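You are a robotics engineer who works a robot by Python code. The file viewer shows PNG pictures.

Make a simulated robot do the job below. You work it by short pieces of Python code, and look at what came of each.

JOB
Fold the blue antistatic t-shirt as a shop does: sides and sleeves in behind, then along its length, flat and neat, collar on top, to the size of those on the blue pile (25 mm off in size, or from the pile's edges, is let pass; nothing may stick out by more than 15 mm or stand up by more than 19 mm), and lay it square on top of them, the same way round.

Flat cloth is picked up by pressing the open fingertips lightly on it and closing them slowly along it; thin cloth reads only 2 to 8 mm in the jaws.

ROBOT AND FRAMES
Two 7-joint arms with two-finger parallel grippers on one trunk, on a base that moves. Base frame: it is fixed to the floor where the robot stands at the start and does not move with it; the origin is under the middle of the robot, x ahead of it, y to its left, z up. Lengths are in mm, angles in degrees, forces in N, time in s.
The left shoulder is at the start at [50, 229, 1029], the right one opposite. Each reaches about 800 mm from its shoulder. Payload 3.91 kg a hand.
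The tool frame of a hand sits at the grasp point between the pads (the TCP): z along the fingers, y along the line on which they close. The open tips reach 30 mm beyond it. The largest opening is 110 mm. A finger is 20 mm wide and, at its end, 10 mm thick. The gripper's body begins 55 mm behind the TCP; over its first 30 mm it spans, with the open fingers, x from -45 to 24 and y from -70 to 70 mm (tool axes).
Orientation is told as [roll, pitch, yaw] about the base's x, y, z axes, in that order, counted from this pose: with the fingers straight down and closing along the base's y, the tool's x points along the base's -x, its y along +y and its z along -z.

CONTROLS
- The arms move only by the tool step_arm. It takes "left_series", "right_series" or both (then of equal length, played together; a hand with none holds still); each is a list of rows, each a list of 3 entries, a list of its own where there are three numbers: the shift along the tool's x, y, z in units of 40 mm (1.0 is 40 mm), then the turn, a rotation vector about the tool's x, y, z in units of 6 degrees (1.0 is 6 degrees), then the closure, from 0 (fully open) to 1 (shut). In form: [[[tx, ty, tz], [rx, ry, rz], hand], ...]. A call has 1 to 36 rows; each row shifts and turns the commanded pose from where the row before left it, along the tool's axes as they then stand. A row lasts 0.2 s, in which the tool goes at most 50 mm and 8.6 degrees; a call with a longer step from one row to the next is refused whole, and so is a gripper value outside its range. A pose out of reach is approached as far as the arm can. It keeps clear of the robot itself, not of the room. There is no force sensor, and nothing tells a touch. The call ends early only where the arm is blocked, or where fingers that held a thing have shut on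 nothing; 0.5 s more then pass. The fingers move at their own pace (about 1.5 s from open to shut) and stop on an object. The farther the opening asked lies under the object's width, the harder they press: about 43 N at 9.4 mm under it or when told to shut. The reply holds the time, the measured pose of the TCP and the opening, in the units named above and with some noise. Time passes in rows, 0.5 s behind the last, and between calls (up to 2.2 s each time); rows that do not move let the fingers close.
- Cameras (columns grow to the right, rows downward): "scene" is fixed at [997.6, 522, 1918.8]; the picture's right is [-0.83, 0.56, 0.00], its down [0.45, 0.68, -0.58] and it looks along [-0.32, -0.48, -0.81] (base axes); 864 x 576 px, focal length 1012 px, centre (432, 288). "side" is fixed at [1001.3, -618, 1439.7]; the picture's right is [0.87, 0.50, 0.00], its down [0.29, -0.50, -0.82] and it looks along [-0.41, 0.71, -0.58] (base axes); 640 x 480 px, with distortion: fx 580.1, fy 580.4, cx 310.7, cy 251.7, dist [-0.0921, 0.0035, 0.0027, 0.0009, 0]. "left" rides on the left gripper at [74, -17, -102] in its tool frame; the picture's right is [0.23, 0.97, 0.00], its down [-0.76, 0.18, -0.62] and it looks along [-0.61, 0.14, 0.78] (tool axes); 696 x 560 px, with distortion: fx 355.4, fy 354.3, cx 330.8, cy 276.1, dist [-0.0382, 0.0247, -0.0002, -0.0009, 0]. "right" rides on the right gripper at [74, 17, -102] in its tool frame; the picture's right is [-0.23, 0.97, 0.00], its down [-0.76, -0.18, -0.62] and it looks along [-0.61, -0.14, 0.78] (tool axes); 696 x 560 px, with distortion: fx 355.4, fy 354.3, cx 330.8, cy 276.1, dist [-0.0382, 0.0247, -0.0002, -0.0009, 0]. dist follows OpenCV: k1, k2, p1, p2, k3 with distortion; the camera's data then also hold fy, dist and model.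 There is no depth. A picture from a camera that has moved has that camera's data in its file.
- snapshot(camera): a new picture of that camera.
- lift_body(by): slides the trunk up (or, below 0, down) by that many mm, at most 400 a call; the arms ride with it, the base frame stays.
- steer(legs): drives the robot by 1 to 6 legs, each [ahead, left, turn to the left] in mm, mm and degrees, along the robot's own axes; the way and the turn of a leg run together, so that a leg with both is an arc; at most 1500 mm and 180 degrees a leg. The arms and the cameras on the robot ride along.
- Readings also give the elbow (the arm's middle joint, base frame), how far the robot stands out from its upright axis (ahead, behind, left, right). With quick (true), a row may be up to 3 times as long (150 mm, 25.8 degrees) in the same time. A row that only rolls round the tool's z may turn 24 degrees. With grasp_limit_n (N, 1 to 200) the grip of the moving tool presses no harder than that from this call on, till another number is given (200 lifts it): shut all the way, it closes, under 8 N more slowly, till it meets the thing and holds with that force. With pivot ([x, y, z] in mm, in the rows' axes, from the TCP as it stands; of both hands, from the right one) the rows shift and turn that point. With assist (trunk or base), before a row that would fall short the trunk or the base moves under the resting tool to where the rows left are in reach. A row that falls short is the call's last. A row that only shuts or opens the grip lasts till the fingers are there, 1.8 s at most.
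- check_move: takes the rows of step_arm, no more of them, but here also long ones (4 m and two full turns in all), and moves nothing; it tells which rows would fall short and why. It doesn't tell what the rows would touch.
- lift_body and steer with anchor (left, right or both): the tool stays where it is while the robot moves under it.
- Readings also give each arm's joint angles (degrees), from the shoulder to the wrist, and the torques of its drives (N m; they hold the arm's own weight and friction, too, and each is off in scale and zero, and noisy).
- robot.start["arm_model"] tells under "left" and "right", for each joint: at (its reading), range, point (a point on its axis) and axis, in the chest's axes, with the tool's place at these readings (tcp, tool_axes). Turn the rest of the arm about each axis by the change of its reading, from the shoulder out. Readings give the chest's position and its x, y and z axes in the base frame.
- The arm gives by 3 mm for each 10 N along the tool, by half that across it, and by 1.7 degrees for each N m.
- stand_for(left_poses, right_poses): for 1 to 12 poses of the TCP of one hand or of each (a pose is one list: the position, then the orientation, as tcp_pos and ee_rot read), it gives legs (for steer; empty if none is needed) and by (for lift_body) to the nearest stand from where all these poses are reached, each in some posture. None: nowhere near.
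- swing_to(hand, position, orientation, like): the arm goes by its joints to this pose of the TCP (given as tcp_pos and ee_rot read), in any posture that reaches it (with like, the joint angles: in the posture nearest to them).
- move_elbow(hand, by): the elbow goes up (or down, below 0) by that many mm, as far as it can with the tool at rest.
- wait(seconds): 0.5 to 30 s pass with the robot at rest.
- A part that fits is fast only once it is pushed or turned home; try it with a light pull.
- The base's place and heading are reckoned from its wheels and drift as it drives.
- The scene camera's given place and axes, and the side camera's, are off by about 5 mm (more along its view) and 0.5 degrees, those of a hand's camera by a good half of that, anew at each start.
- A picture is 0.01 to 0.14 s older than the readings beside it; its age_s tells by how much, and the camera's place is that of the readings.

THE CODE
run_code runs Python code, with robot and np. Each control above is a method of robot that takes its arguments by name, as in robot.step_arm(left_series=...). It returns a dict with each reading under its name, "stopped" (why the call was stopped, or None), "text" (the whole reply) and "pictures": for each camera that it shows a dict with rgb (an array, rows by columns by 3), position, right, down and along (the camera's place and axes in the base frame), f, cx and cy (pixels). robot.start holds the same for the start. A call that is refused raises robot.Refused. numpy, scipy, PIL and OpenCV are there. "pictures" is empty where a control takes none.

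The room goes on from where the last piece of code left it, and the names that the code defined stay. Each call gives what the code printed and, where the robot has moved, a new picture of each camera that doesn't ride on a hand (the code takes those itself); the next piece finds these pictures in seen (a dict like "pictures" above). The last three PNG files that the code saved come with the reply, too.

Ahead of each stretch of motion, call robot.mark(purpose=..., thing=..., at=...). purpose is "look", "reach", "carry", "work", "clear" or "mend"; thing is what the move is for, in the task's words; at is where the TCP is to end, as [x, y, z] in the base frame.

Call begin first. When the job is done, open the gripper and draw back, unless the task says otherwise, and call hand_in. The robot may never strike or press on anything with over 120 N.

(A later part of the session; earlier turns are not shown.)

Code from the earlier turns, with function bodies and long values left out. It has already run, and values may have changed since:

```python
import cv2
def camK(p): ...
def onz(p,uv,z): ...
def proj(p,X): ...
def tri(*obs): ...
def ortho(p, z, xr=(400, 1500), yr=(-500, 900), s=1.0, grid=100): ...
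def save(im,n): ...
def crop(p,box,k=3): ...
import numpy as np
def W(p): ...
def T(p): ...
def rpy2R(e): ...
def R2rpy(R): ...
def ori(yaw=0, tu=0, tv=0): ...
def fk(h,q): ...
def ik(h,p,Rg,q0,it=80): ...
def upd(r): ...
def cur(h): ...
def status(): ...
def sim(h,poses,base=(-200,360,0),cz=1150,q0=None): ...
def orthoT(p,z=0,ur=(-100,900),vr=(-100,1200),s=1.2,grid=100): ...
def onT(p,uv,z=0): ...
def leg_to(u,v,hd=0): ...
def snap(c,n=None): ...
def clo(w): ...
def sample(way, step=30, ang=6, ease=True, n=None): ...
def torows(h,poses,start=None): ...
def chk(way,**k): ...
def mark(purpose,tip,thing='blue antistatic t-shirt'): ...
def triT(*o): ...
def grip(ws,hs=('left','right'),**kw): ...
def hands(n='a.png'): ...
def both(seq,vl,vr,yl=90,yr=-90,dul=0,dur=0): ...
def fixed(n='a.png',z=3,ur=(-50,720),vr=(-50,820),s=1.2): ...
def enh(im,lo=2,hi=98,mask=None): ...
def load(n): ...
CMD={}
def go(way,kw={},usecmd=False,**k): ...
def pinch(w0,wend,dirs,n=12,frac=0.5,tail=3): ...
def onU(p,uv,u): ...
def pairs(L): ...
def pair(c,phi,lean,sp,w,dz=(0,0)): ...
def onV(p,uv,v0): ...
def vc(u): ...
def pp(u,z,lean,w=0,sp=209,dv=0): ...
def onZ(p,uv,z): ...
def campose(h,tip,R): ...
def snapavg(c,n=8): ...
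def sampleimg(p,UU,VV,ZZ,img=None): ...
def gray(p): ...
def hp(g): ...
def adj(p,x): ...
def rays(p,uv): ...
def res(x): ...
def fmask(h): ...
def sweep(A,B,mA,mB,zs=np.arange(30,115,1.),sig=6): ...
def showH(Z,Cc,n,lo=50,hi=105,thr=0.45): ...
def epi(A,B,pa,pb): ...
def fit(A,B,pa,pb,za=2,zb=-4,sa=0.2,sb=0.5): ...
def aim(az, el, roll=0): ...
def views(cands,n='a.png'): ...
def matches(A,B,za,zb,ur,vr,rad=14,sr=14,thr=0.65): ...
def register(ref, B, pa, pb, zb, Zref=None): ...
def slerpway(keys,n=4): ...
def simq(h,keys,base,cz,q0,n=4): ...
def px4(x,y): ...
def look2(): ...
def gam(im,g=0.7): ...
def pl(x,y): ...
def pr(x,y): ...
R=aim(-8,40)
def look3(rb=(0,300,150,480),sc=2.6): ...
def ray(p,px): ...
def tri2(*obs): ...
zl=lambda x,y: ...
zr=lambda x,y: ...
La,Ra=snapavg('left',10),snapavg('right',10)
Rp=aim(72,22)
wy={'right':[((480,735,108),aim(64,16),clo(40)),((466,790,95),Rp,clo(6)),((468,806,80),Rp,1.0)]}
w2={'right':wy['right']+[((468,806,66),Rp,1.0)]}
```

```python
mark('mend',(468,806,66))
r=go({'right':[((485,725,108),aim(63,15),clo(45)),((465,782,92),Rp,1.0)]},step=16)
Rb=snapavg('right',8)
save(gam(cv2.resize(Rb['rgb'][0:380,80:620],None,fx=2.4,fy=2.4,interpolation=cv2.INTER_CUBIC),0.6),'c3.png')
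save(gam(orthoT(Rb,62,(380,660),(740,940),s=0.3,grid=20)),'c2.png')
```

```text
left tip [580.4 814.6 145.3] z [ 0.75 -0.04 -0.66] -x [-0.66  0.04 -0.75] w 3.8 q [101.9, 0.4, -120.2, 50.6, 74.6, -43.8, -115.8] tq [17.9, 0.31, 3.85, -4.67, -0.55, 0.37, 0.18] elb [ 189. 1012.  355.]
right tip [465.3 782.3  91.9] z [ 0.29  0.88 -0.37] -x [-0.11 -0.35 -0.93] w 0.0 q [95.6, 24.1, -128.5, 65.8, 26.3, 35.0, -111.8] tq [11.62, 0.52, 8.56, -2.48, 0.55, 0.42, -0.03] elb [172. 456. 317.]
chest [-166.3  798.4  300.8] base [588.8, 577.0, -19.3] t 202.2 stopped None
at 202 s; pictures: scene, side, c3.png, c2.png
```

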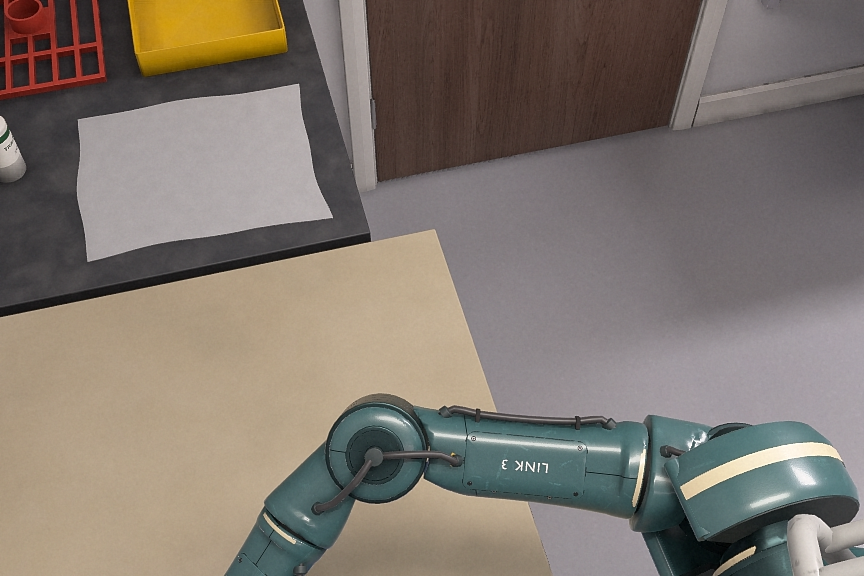

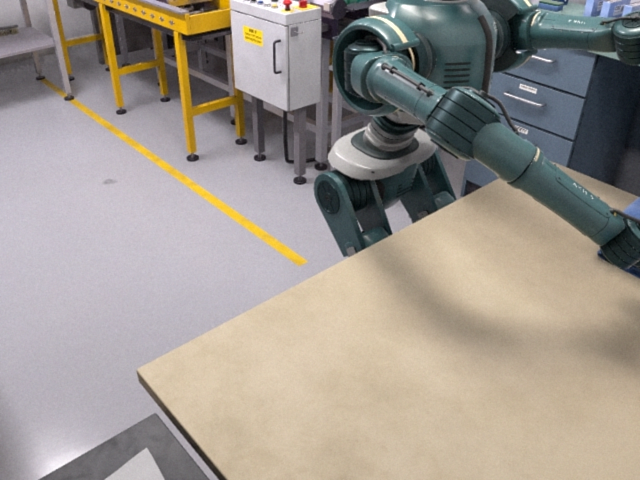

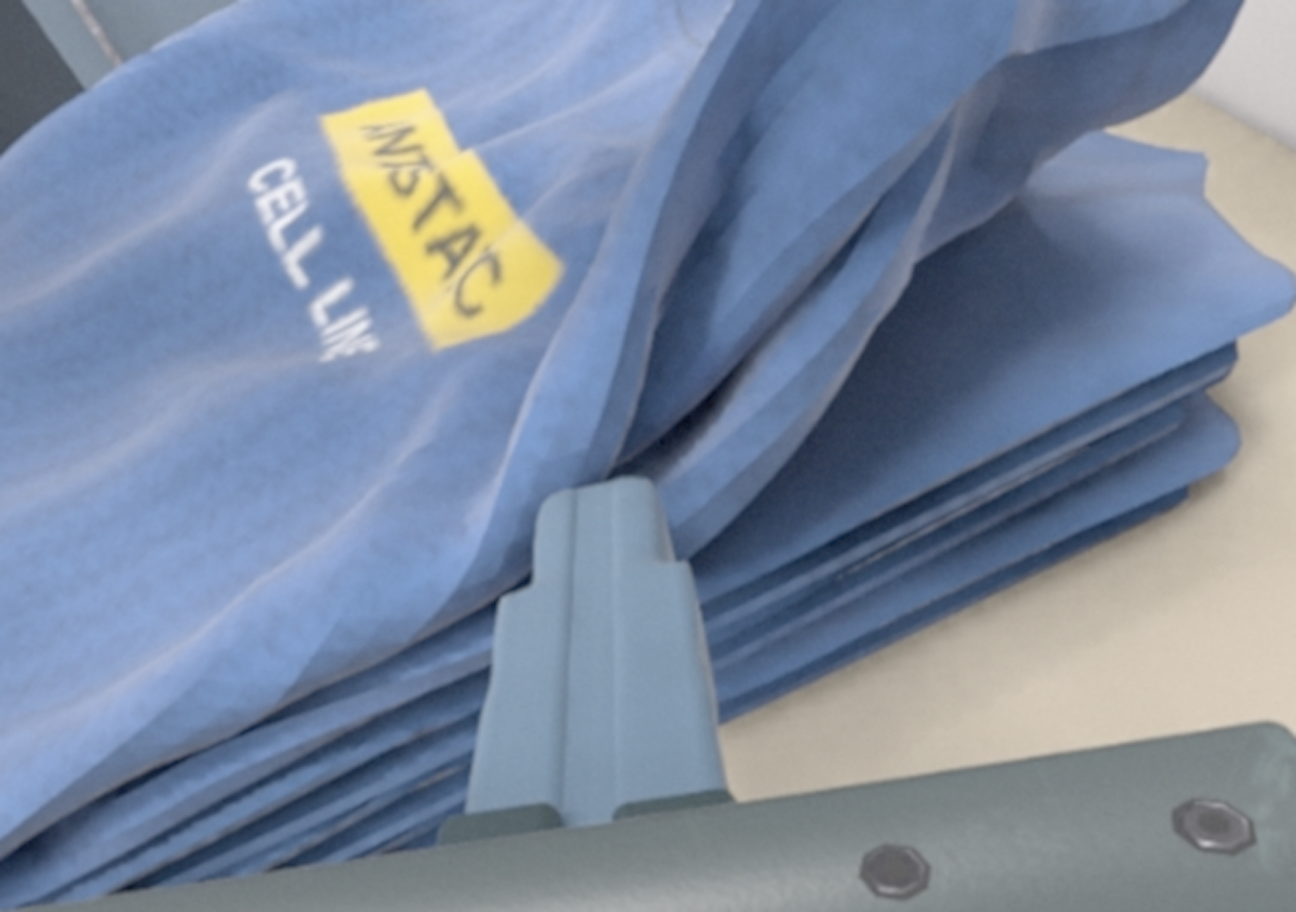

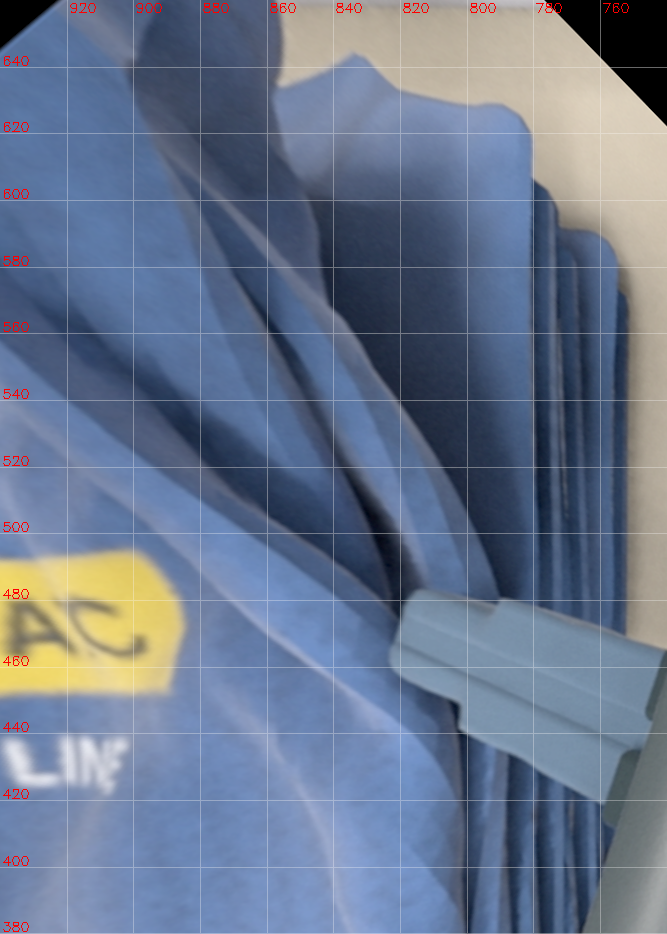

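```python
r=go({'right':[((478,797,91),Rp,1.0),((479,799,77),Rp,1.0)]},step=14)
def lookR(n='c3.png',box=(0,380,80,620),sc=2.4):
    Rb=snapavg('right',6)
    save(gam(cv2.resize(Rb['rgb'][box[0]:box[1],box[2]:box[3]],None,fx=sc,fy=sc,interpolation=cv2.INTER_CUBIC),0.6),n); return Rb
for z in (73,70):
    r=go({'right':[((479,799,z),Rp,1.0)]},usecmd=True)
    if cur('right')[0][2]-z>1.5: break
Rb=lookR()
La=snapavg('left',4); save(La['rgb'],'c1.png')
```

```text
left tip [580.3 814.4 145.4] z [ 0.75 -0.04 -0.66] -x [-0.66  0.04 -0.75] w 3.8 q [101.9, 0.4, -120.1, 50.6, 74.6, -43.9, -115.9] tq [18.36, 1.19, 4.11, -4.88, -0.58, 0.36, 0.21] elb [ 189. 1012.  355.]
right tip [478.4 798.5  76.9] z [ 0.29  0.88 -0.38] -x [-0.11 -0.36 -0.93] w 0.0 q [91.5, 20.3, -125.3, 58.8, 21.9, 35.9, -108.5] tq [11.96, 0.48, 8.15, -2.14, 0.71, 0.18, -0.08] elb [180. 476. 296.]
chest [-166.4  798.3  300.4] base [588.8, 577.0, -19.3] t 203.3 stopped None
left tip [580.3 814.5 145.4] z [ 0.75 -0.04 -0.66] -x [-0.66  0.04 -0.75] w 3.8 q [101.9, 0.4, -120.1, 50.6, 74.6, -43.9, -115.9] tq [18.18, 0.67, 3.74, -4.76, -0.57, 0.36, 0.21] elb [ 189. 1012.  355.]
right tip [478.7 798.3  73.2] z [ 0.29  0.88 -0.38] -x [-0.11 -0.36 -0.93] w 0.0 q [90.9, 20.3, -125.1, 58.4, 21.9, 36.0, -108.8] tq [12.05, 0.18, 8.11, -2.67, 0.58, 0.36, -0.07] elb [180. 477. 293.]
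chest [-166.4  798.3  300.4] base [588.8, 577.0, -19.3] t 203.9 stopped None
left tip [580.1 814.4 145.6] z [ 0.75 -0.04 -0.66] -x [-0.66  0.04 -0.75] w 3.8 q [101.9, 0.4, -120.1, 50.6, 74.6, -43.9, -115.9] tq [18.17, 0.55, 3.72, -4.64, -0.57, 0.32, 0.25] elb [ 189. 1012.  355.]
right tip [478.8 798.9  72. ] z [ 0.29  0.88 -0.37] -x [-0.11 -0.36 -0.93] w 0.0 q [90.5, 20.1, -124.9, 58.0, 21.9, 36.1, -109.0] tq [11.22, 0.06, 7.06, -2.22, 0.32, 0.13, 0.02] elb [180. 478. 292.]
chest [-166.7  798.2  300.4] base [588.8, 577.0, -19.3] t 204.7 stopped None
at 205 s; pictures: scene, side, c3.png, c1.png
```

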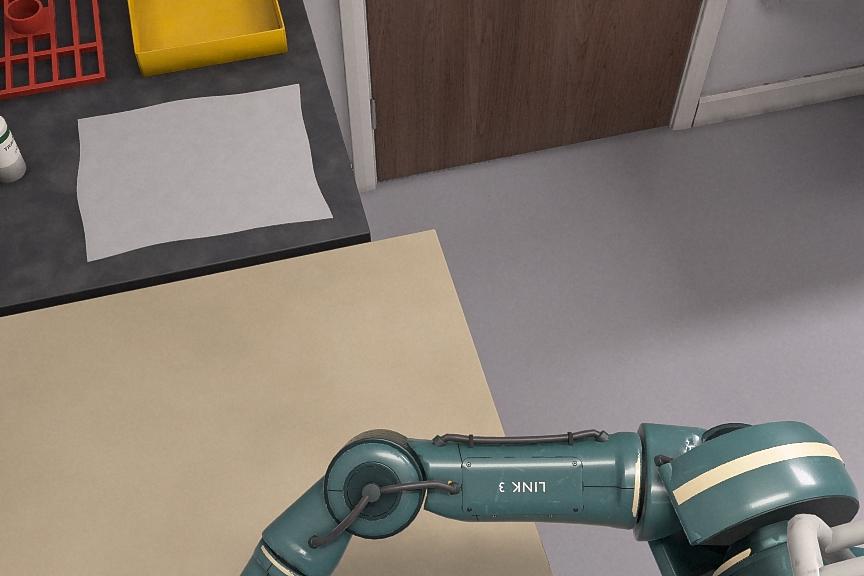

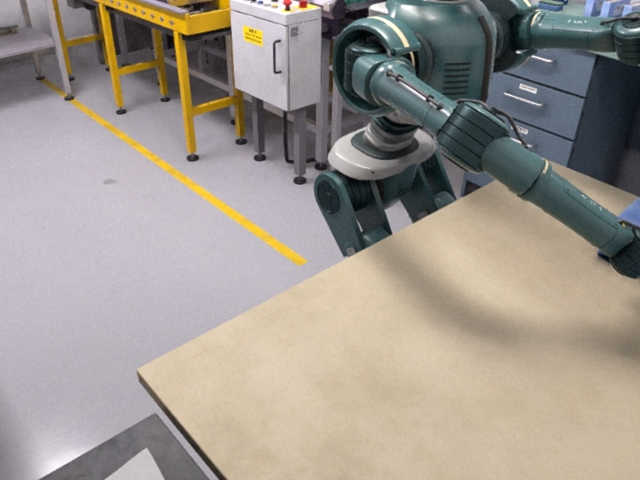

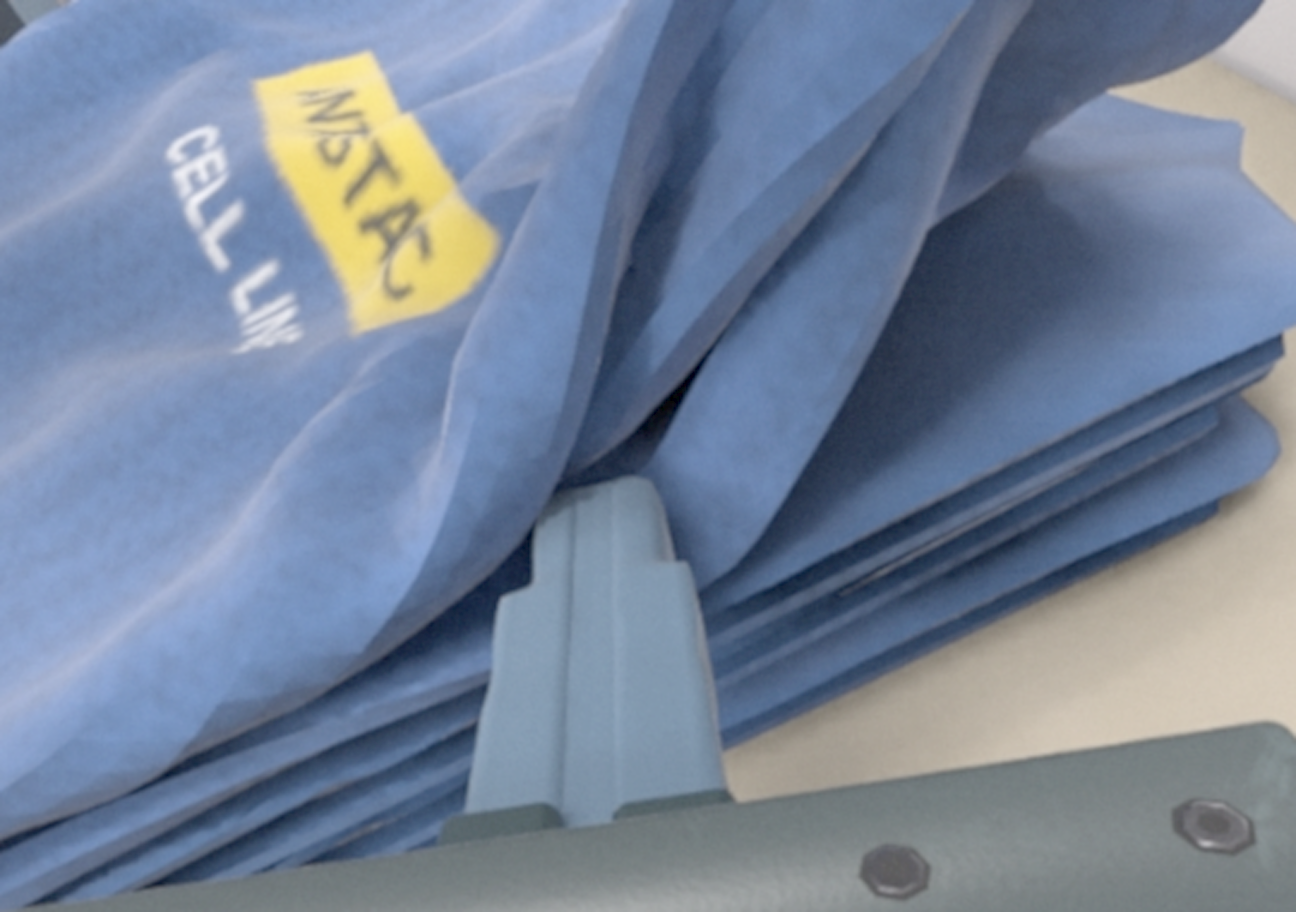

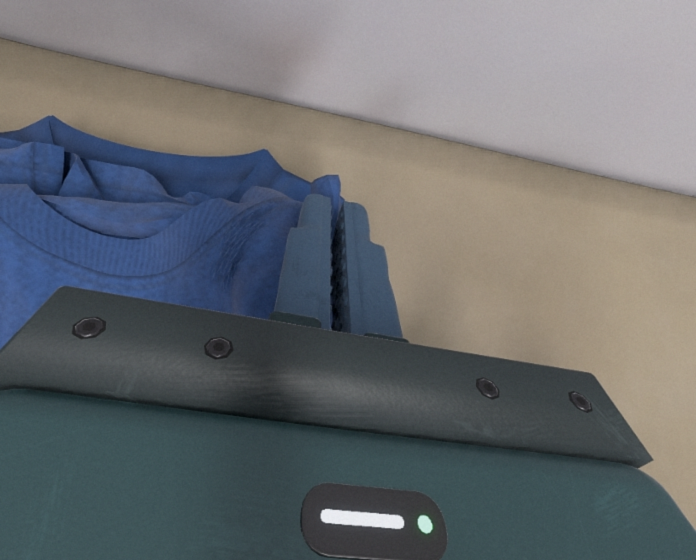

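```python
r=go({'right':[((479,799,66),Rp,1.0)]},usecmd=True)
mark('mend',(590,832,172))
r=go({'left':[((590,830,170),aim(-3,41),1.0)]},step=8)
Rb=lookR(box=(0,380,150,696))
La=snapavg('left',4); save(La['rgb'],'c1.png')
```

```text
left tip [579.7 814.6 146. ] z [ 0.75 -0.04 -0.66] -x [-0.66  0.04 -0.75] w 3.8 q [101.9, 0.4, -120.1, 50.6, 74.6, -43.9, -115.9] tq [17.85, 0.41, 3.94, -4.75, -0.61, 0.33, 0.22] elb [ 189. 1012.  355.]
right tip [478.8 798.6  71.6] z [ 0.29  0.88 -0.37] -x [-0.11 -0.35 -0.93] w 0.0 q [90.1, 20.1, -124.5, 57.7, 21.9, 36.3, -109.3] tq [8.8, 0.53, 3.95, -1.98, -0.37, -0.25, -0.04] elb [181. 477. 290.]
chest [-167.   798.3  300.5] base [588.8, 577.0, -19.3] t 205.2 stopped None
left tip [590.5 830.  169.7] z [ 0.76 -0.04 -0.65] -x [-0.65  0.03 -0.76] w 3.6 q [102.9, 1.7, -118.1, 48.4, 76.9, -44.6, -120.8] tq [18.23, 0.25, 3.94, -4.73, -0.58, 0.43, 0.25] elb [ 189. 1019.  360.]
right tip [479.  798.5  71.5] z [ 0.29  0.88 -0.37] -x [-0.11 -0.35 -0.93] w 0.0 q [90.0, 20.2, -124.4, 57.7, 21.9, 36.4, -109.4] tq [9.44, 0.26, 3.65, -1.51, -0.36, -0.34, 0.02] elb [180. 477. 289.]
chest [-166.9  798.4  300.4] base [588.8, 577.0, -19.3] t 207.3 stopped None
at 208 s; pictures: scene, side, c3.png, c1.png
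```

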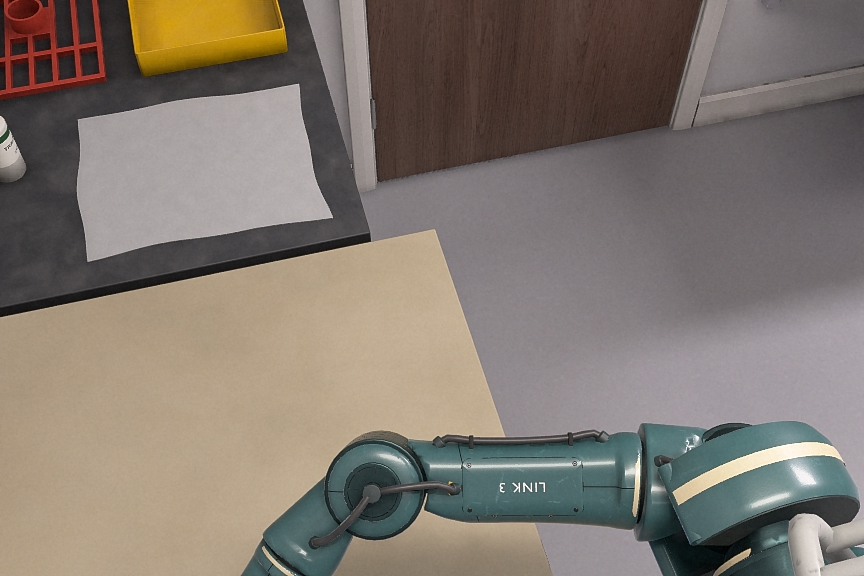

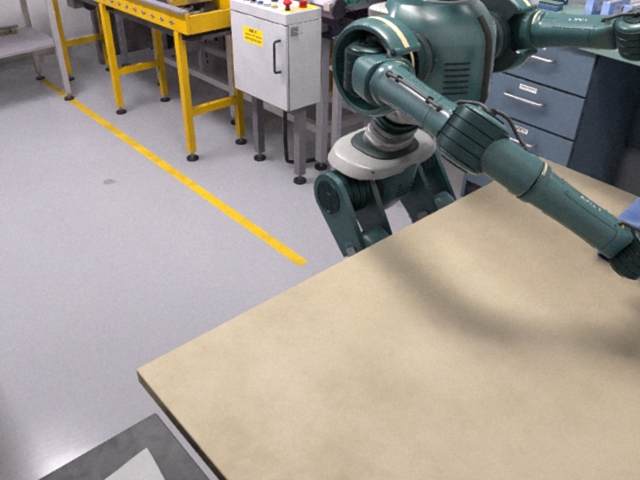

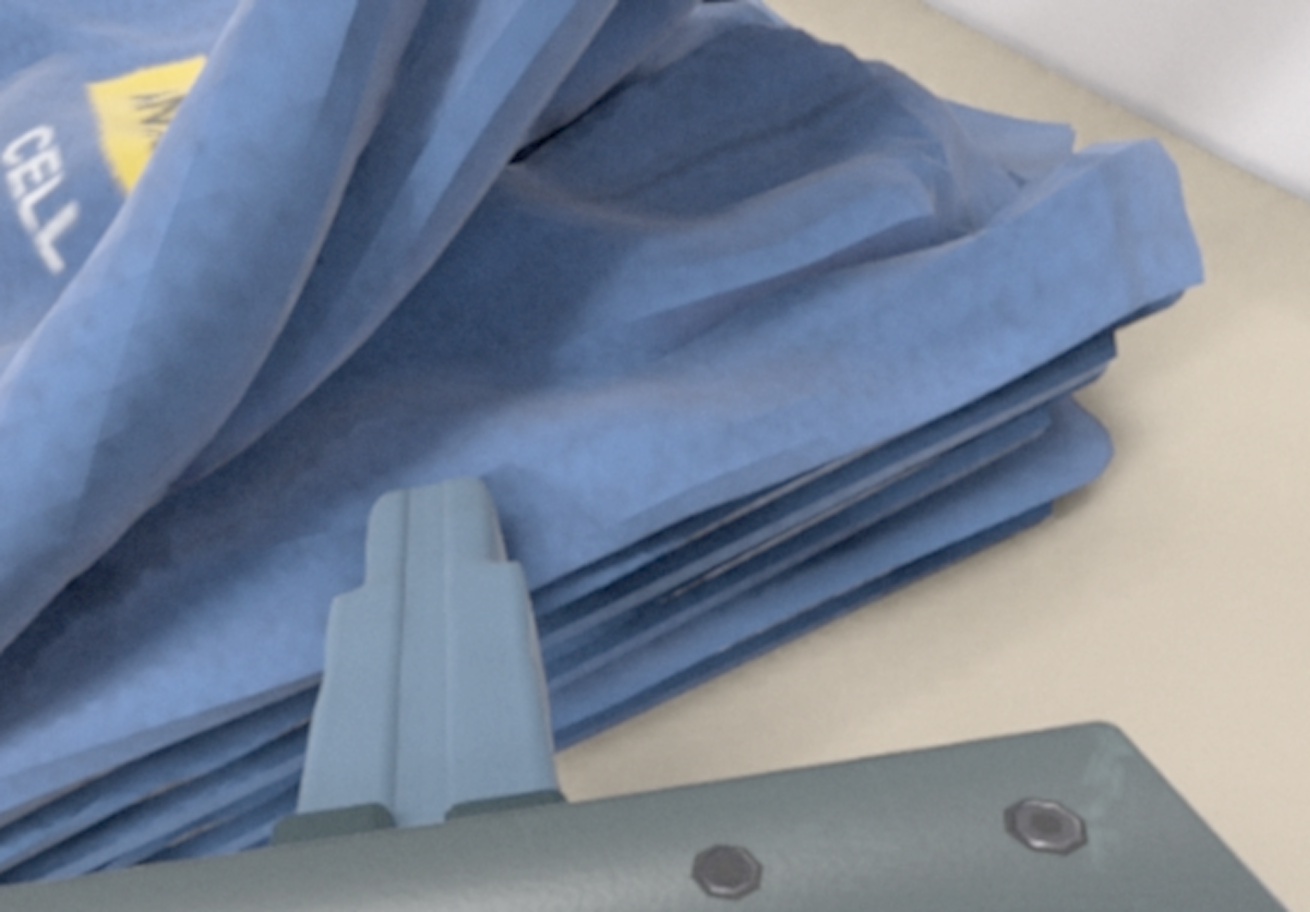

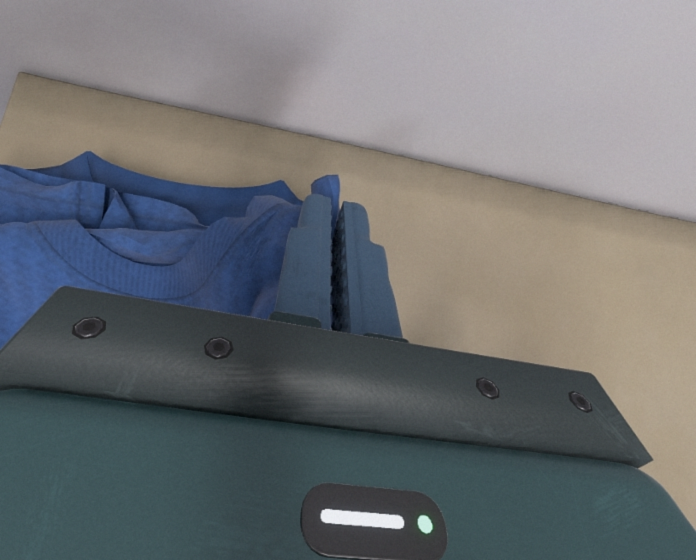

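```python
mark('mend',(440,1000,235))
Rpin=Rb
pr_,Rr_=CMD['right']
wy={'left':[((530,905,215),aim(18,48),1.0),((440,1000,235),aim(52,55),1.0)]}
r=go(wy)
mark('mend',(565,785,125))
r=go({'right':[((478,795,92),Rp,1.0),((520,780,125),aim(38,33),clo(30)),((568,786,122),aim(12,40),clo(50))]},usecmd=True)
La,Ra=snapavg('left',6),snapavg('right',8)
save(np.hstack([La['rgb'],Ra['rgb']]),'c1.png')
save(gam(orthoT(Ra,70,(520,680),(720,900),s=0.2,grid=20),0.7),'c2.png')
save(gam(orthoT(Rpin,70,(520,680),(720,900),s=0.2,grid=20),0.7),'c3.png')
```

```text
left tip [ 440.  1000.8  234.8] z [ 0.35  0.45 -0.82] -x [-0.51 -0.64 -0.57] w 3.5 q [122.5, 17.2, -122.2, 74.7, 91.4, -86.5, -78.8] tq [16.19, -0.74, 4.48, -5.01, -0.6, -0.24, 0.2] elb [ 144. 1102.  454.]
right tip [479.  798.6  71.5] z [ 0.29  0.88 -0.37] -x [-0.11 -0.35 -0.93] w 0.0 q [90.0, 20.1, -124.4, 57.6, 21.9, 36.4, -109.4] tq [9.18, 0.27, 3.66, -1.5, -0.41, -0.3, -0.04] elb [180. 477. 289.]
chest [-166.9  798.4  300.7] base [588.8, 577.0, -19.3] t 210.6 stopped None
left tip [ 441.4 1000.3  234.7] z [ 0.35  0.45 -0.82] -x [-0.51 -0.64 -0.57] w 3.5 q [122.6, 17.1, -122.1, 74.6, 91.4, -86.5, -78.9] tq [15.88, 0.02, 4.24, -4.84, -0.66, -0.15, 0.26] elb [ 144. 1102.  453.]
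right tip [568.2 785.7 122.5] z [ 0.75  0.16 -0.64] -x [-0.63 -0.14 -0.76] w 48.5 q [109.1, -1.6, -140.3, 58.4, 85.5, -25.9, -112.6] tq [12.19, 1.06, 5.61, -5.85, -0.4, 0.28, 0.01] elb [181. 590. 387.]
chest [-166.2  798.4  300. ] base [588.8, 577.0, -19.3] t 213.7 stopped None
at 214 s; pictures: scene, side, c1.png, c2.png, c3.png
```

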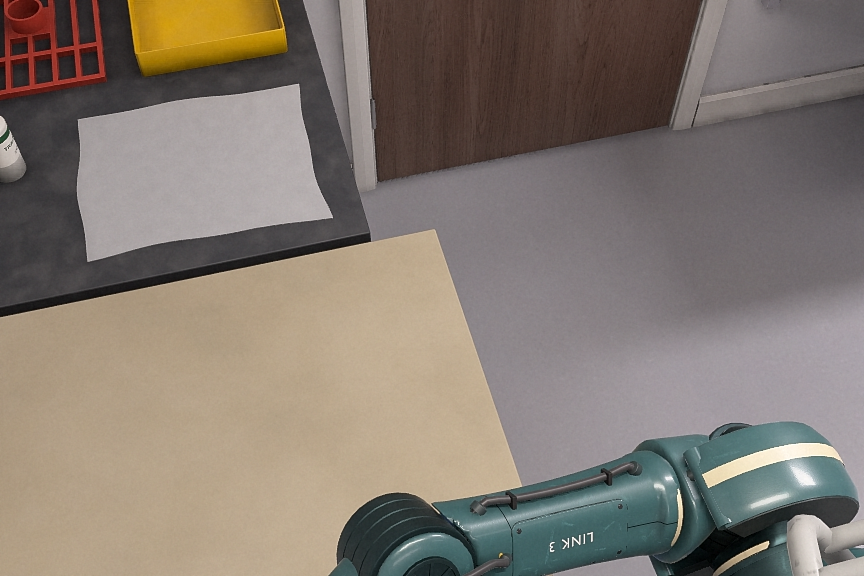

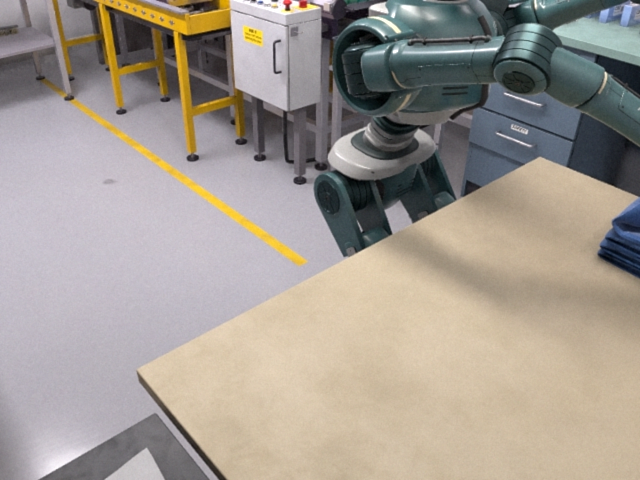

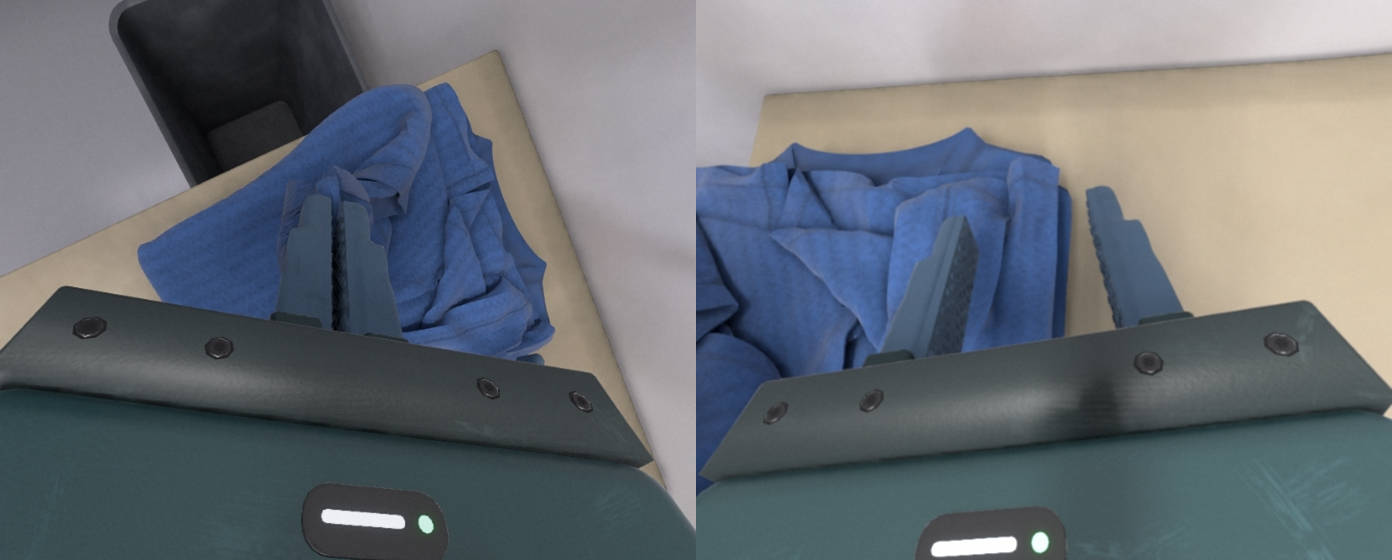

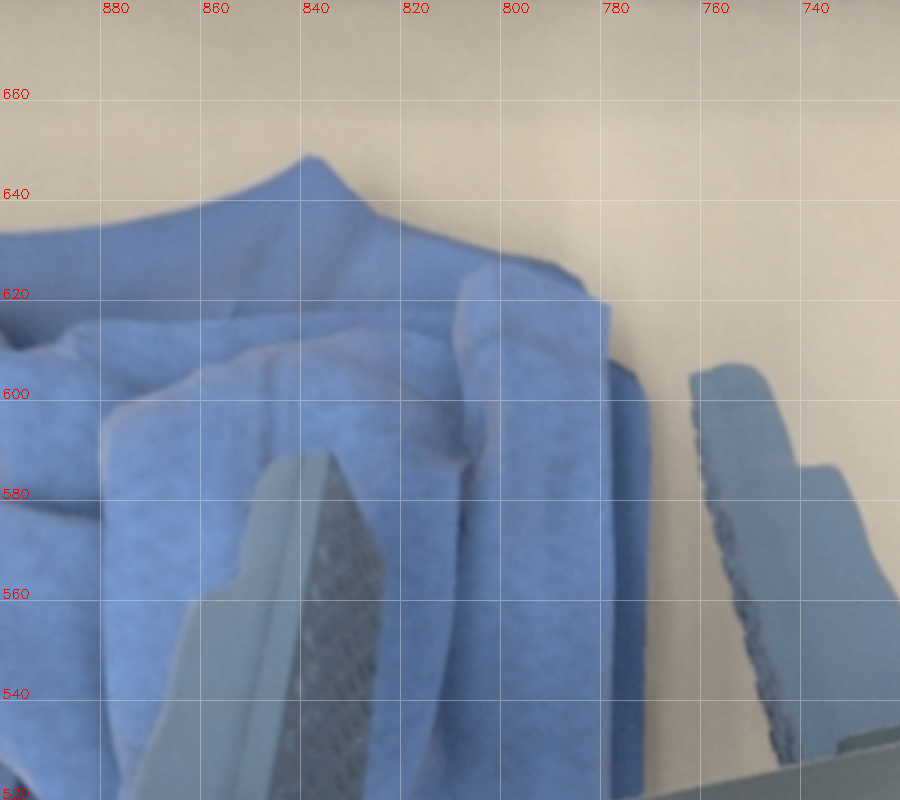

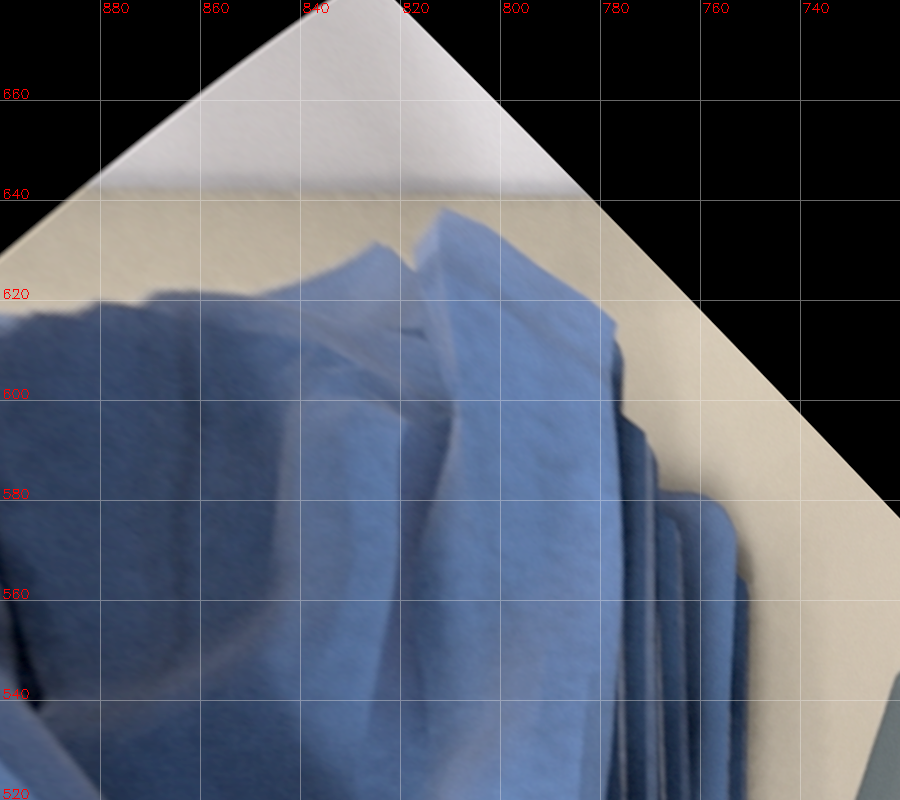

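```python
mark('mend',(609,790,73))
Rh=aim(5,40)
wy={'right':[((604,790,100),Rh,clo(37)),((609,790,80),Rh,clo(37))]}
chk({'right':wy['right']+[((609,790,72),Rh,clo(37))]})
r=go(wy,step=18)
Rb=lookR(box=(90,360,180,500),sc=3.5)
save(gam(orthoT(Rb,72,(540,660),(740,860),s=0.15,grid=10),0.7),'c2.png')
```

```text
4 rows: every row is in reach
left tip [ 441.4 1000.4  234.7] z [ 0.35  0.45 -0.82] -x [-0.51 -0.64 -0.57] w 3.5 q [122.6, 17.1, -122.1, 74.6, 91.4, -86.5, -78.9] tq [15.9, -0.22, 4.32, -4.86, -0.69, -0.15, 0.23] elb [ 144. 1102.  453.]
right tip [608.6 790.5  80. ] z [ 0.76  0.07 -0.64] -x [-0.64 -0.06 -0.77] w 37.4 q [90.8, -8.1, -124.5, 30.1, 81.2, -34.5, -126.3] tq [13.13, 0.45, 3.99, -4.09, -0.52, 0.49, 0.06] elb [189. 629. 293.]
chest [-166.1  798.4  299.8] base [588.8, 577.0, -19.3] t 215.3 stopped None
at 215 s; pictures: scene, side, c3.png, c2.png
```

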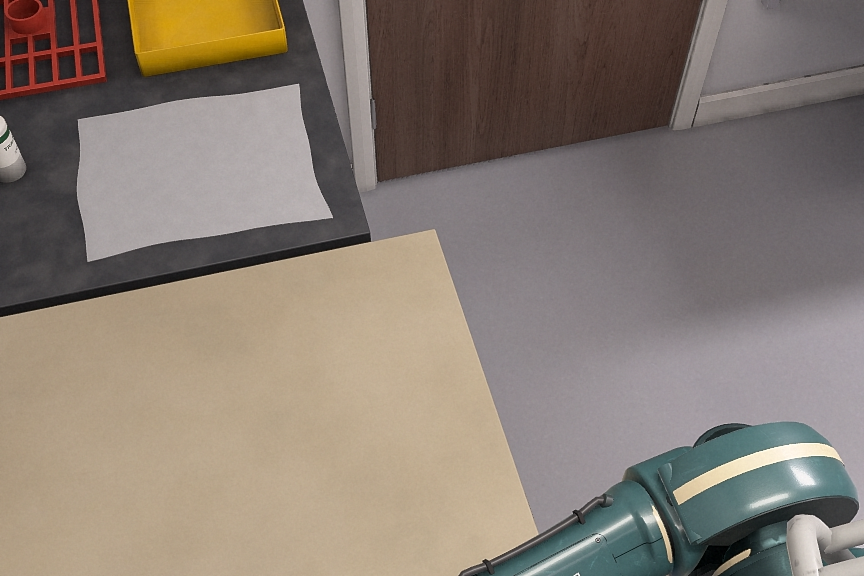

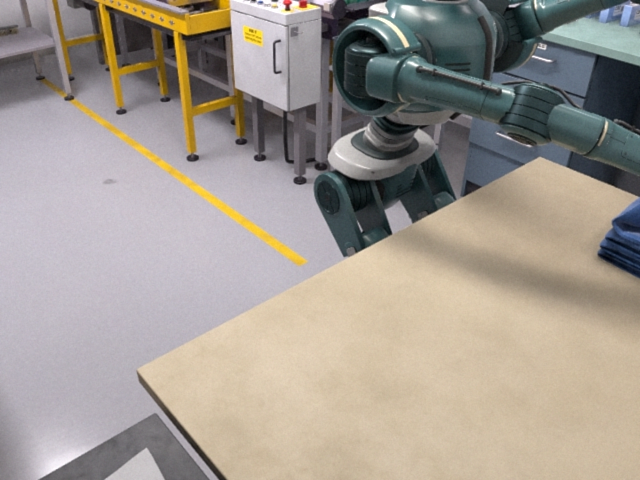

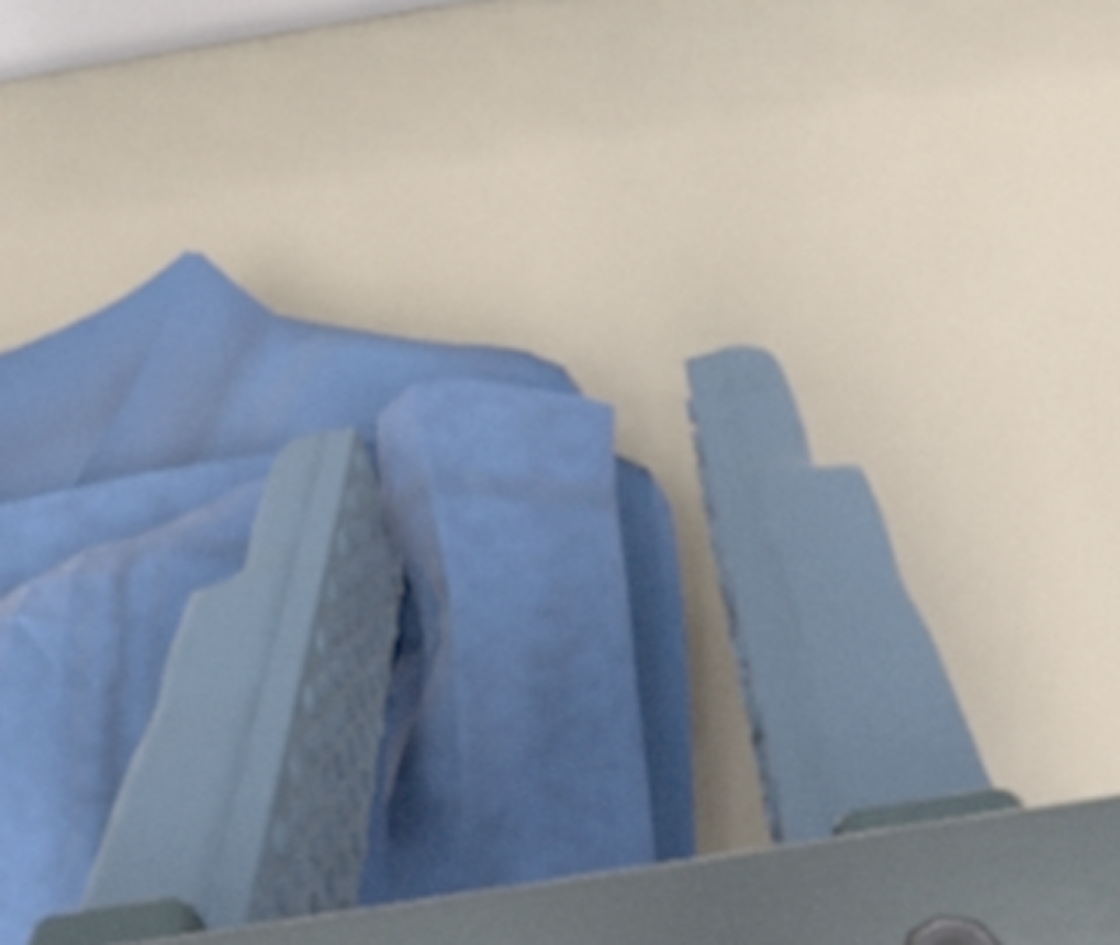

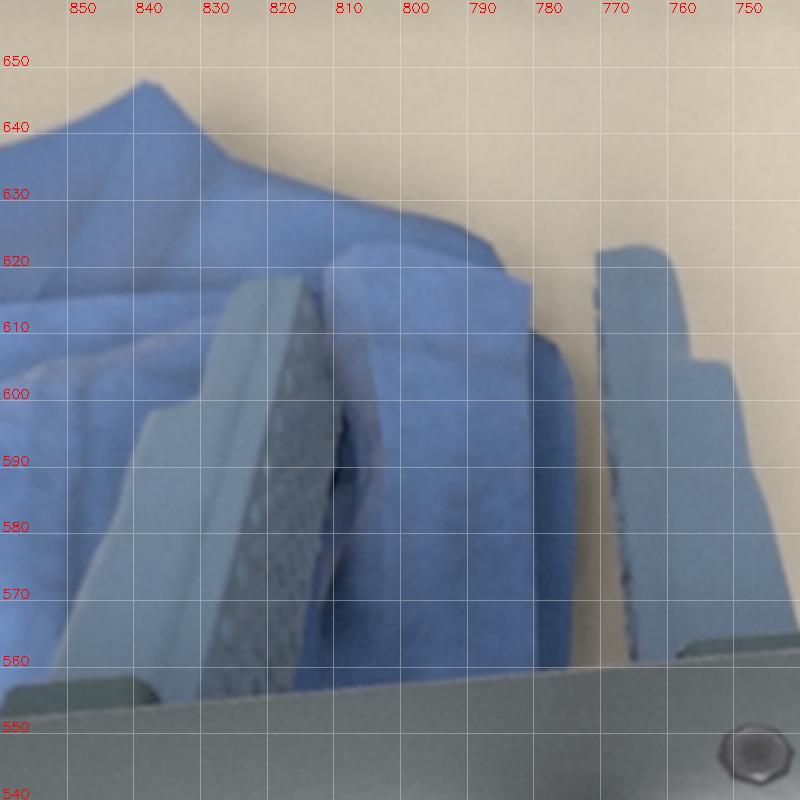

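```python
r=go({'right':[((611,790,72),Rh,clo(37))]},usecmd=True)
r=grip([32,27,22,17],hs=('right',))
Rb=lookR(box=(90,360,180,500),sc=3)
```

```text
left tip [ 441.2 1000.3  234.8] z [ 0.35  0.45 -0.82] -x [-0.51 -0.64 -0.57] w 3.5 q [122.6, 17.1, -122.1, 74.6, 91.4, -86.5, -78.9] tq [15.81, 0.04, 4.34, -4.77, -0.69, -0.11, 0.27] elb [ 144. 1102.  453.]
right tip [610.4 790.8  72.5] z [ 0.77  0.07 -0.64] -x [-0.64 -0.06 -0.77] w 37.3 q [89.3, -8.9, -124.1, 27.7, 81.4, -33.8, -127.7] tq [12.66, 0.59, 3.18, -3.22, -0.41, 0.32, -0.03] elb [187. 633. 285.]
chest [-166.4  798.4  299.8] base [588.8, 577.0, -19.3] t 216.2 stopped None
left tip [ 441.1 1000.4  234.7] z [ 0.35  0.45 -0.82] -x [-0.51 -0.64 -0.57] w 3.5 q [122.6, 17.1, -122.1, 74.6, 91.4, -86.5, -78.9] tq [15.8, -0.29, 4.27, -5.02, -0.62, -0.16, 0.25] elb [ 144. 1102.  453.]
right tip [610.7 791.3  72.2] z [ 0.76  0.07 -0.64] -x [-0.64 -0.05 -0.77] w 16.9 q [89.0, -9.2, -123.7, 27.0, 81.7, -33.9, -128.1] tq [11.92, 1.28, 3.09, -3.86, -0.42, 0.0, -0.06] elb [186. 635. 283.]
chest [-166.4  798.5  299.8] base [588.8, 577.0, -19.3] t 218.0 stopped None
at 218 s; pictures: scene, side, c3.png
```

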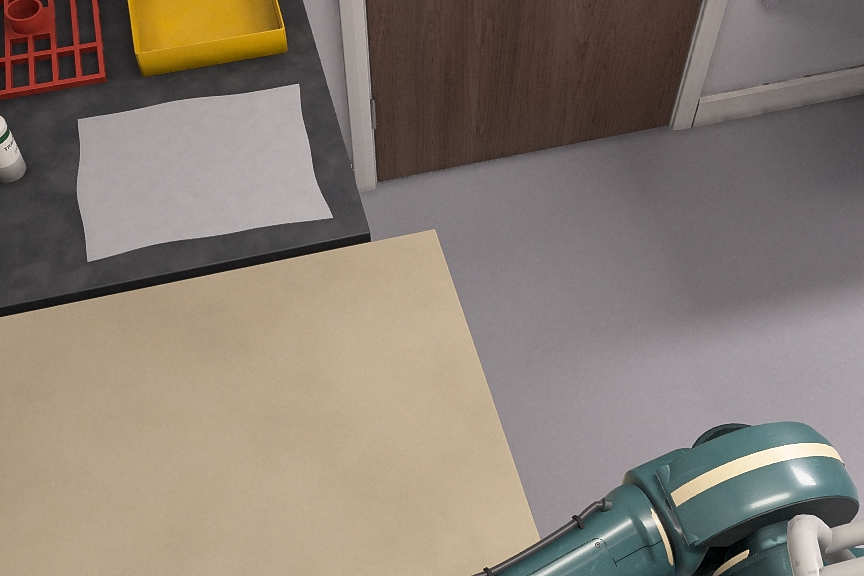

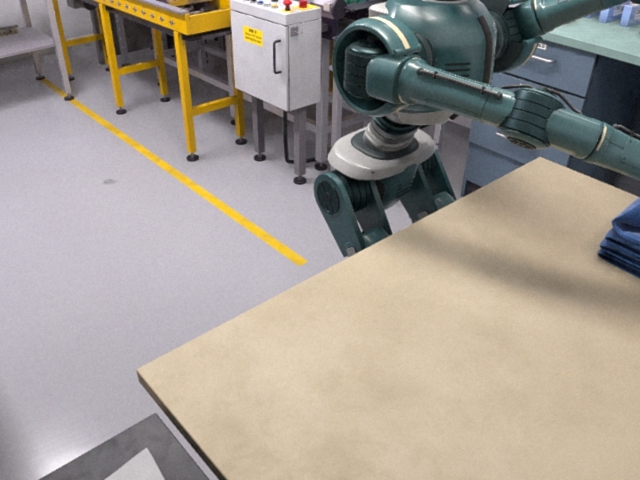

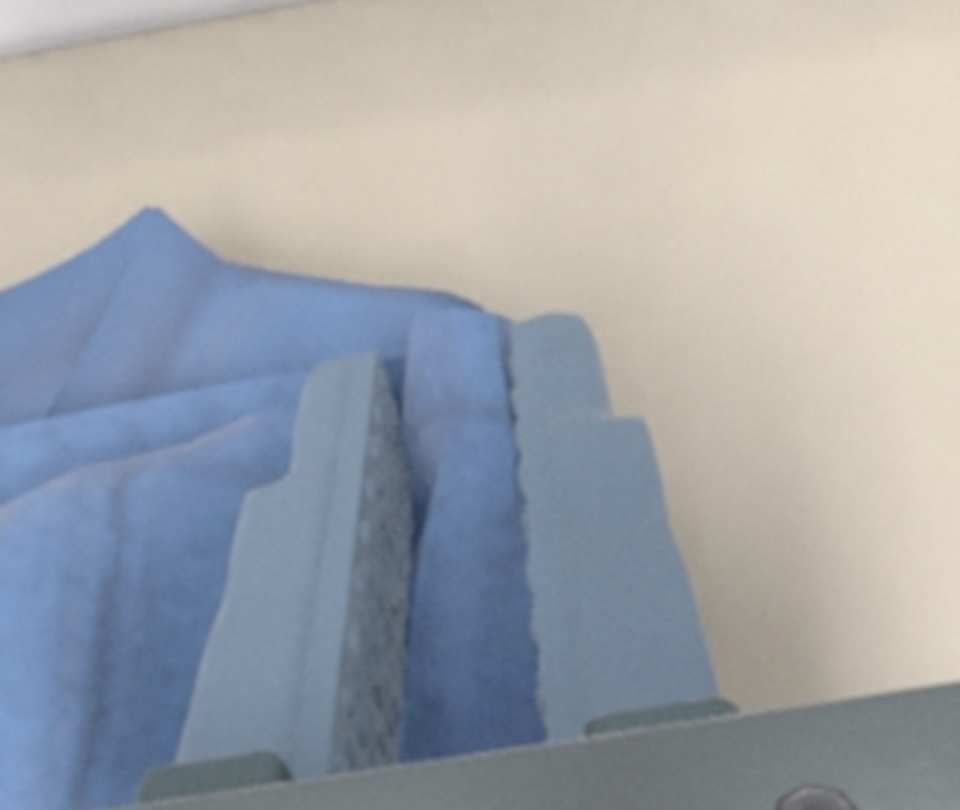

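```python
r=grip([12,7,0],hs=('right',))
Rb=lookR(box=(90,360,180,500),sc=3)
La=snapavg('left',6); save(gam(cv2.resize(La['rgb'][200:420,380:640],None,fx=4,fy=4,interpolation=cv2.INTER_CUBIC)),'c1.png')
```

```text
left tip [ 441.3 1000.4  234.6] z [ 0.35  0.45 -0.82] -x [-0.51 -0.64 -0.57] w 3.5 q [122.6, 17.1, -122.1, 74.6, 91.4, -86.5, -78.9] tq [15.72, -0.04, 4.17, -4.88, -0.65, -0.15, 0.25] elb [ 144. 1102.  453.]
right tip [610.1 790.6  71.6] z [ 0.76  0.07 -0.64] -x [-0.64 -0.05 -0.77] w 2.3 q [89.2, -8.8, -123.7, 27.8, 81.1, -33.9, -127.3] tq [13.05, 0.12, 3.6, -4.44, -0.43, 0.39, -0.01] elb [187. 633. 284.]
chest [-166.2  798.5  299.8] base [588.8, 577.0, -19.3] t 220.4 stopped None
at 220 s; pictures: scene, side, c3.png, c1.png
```

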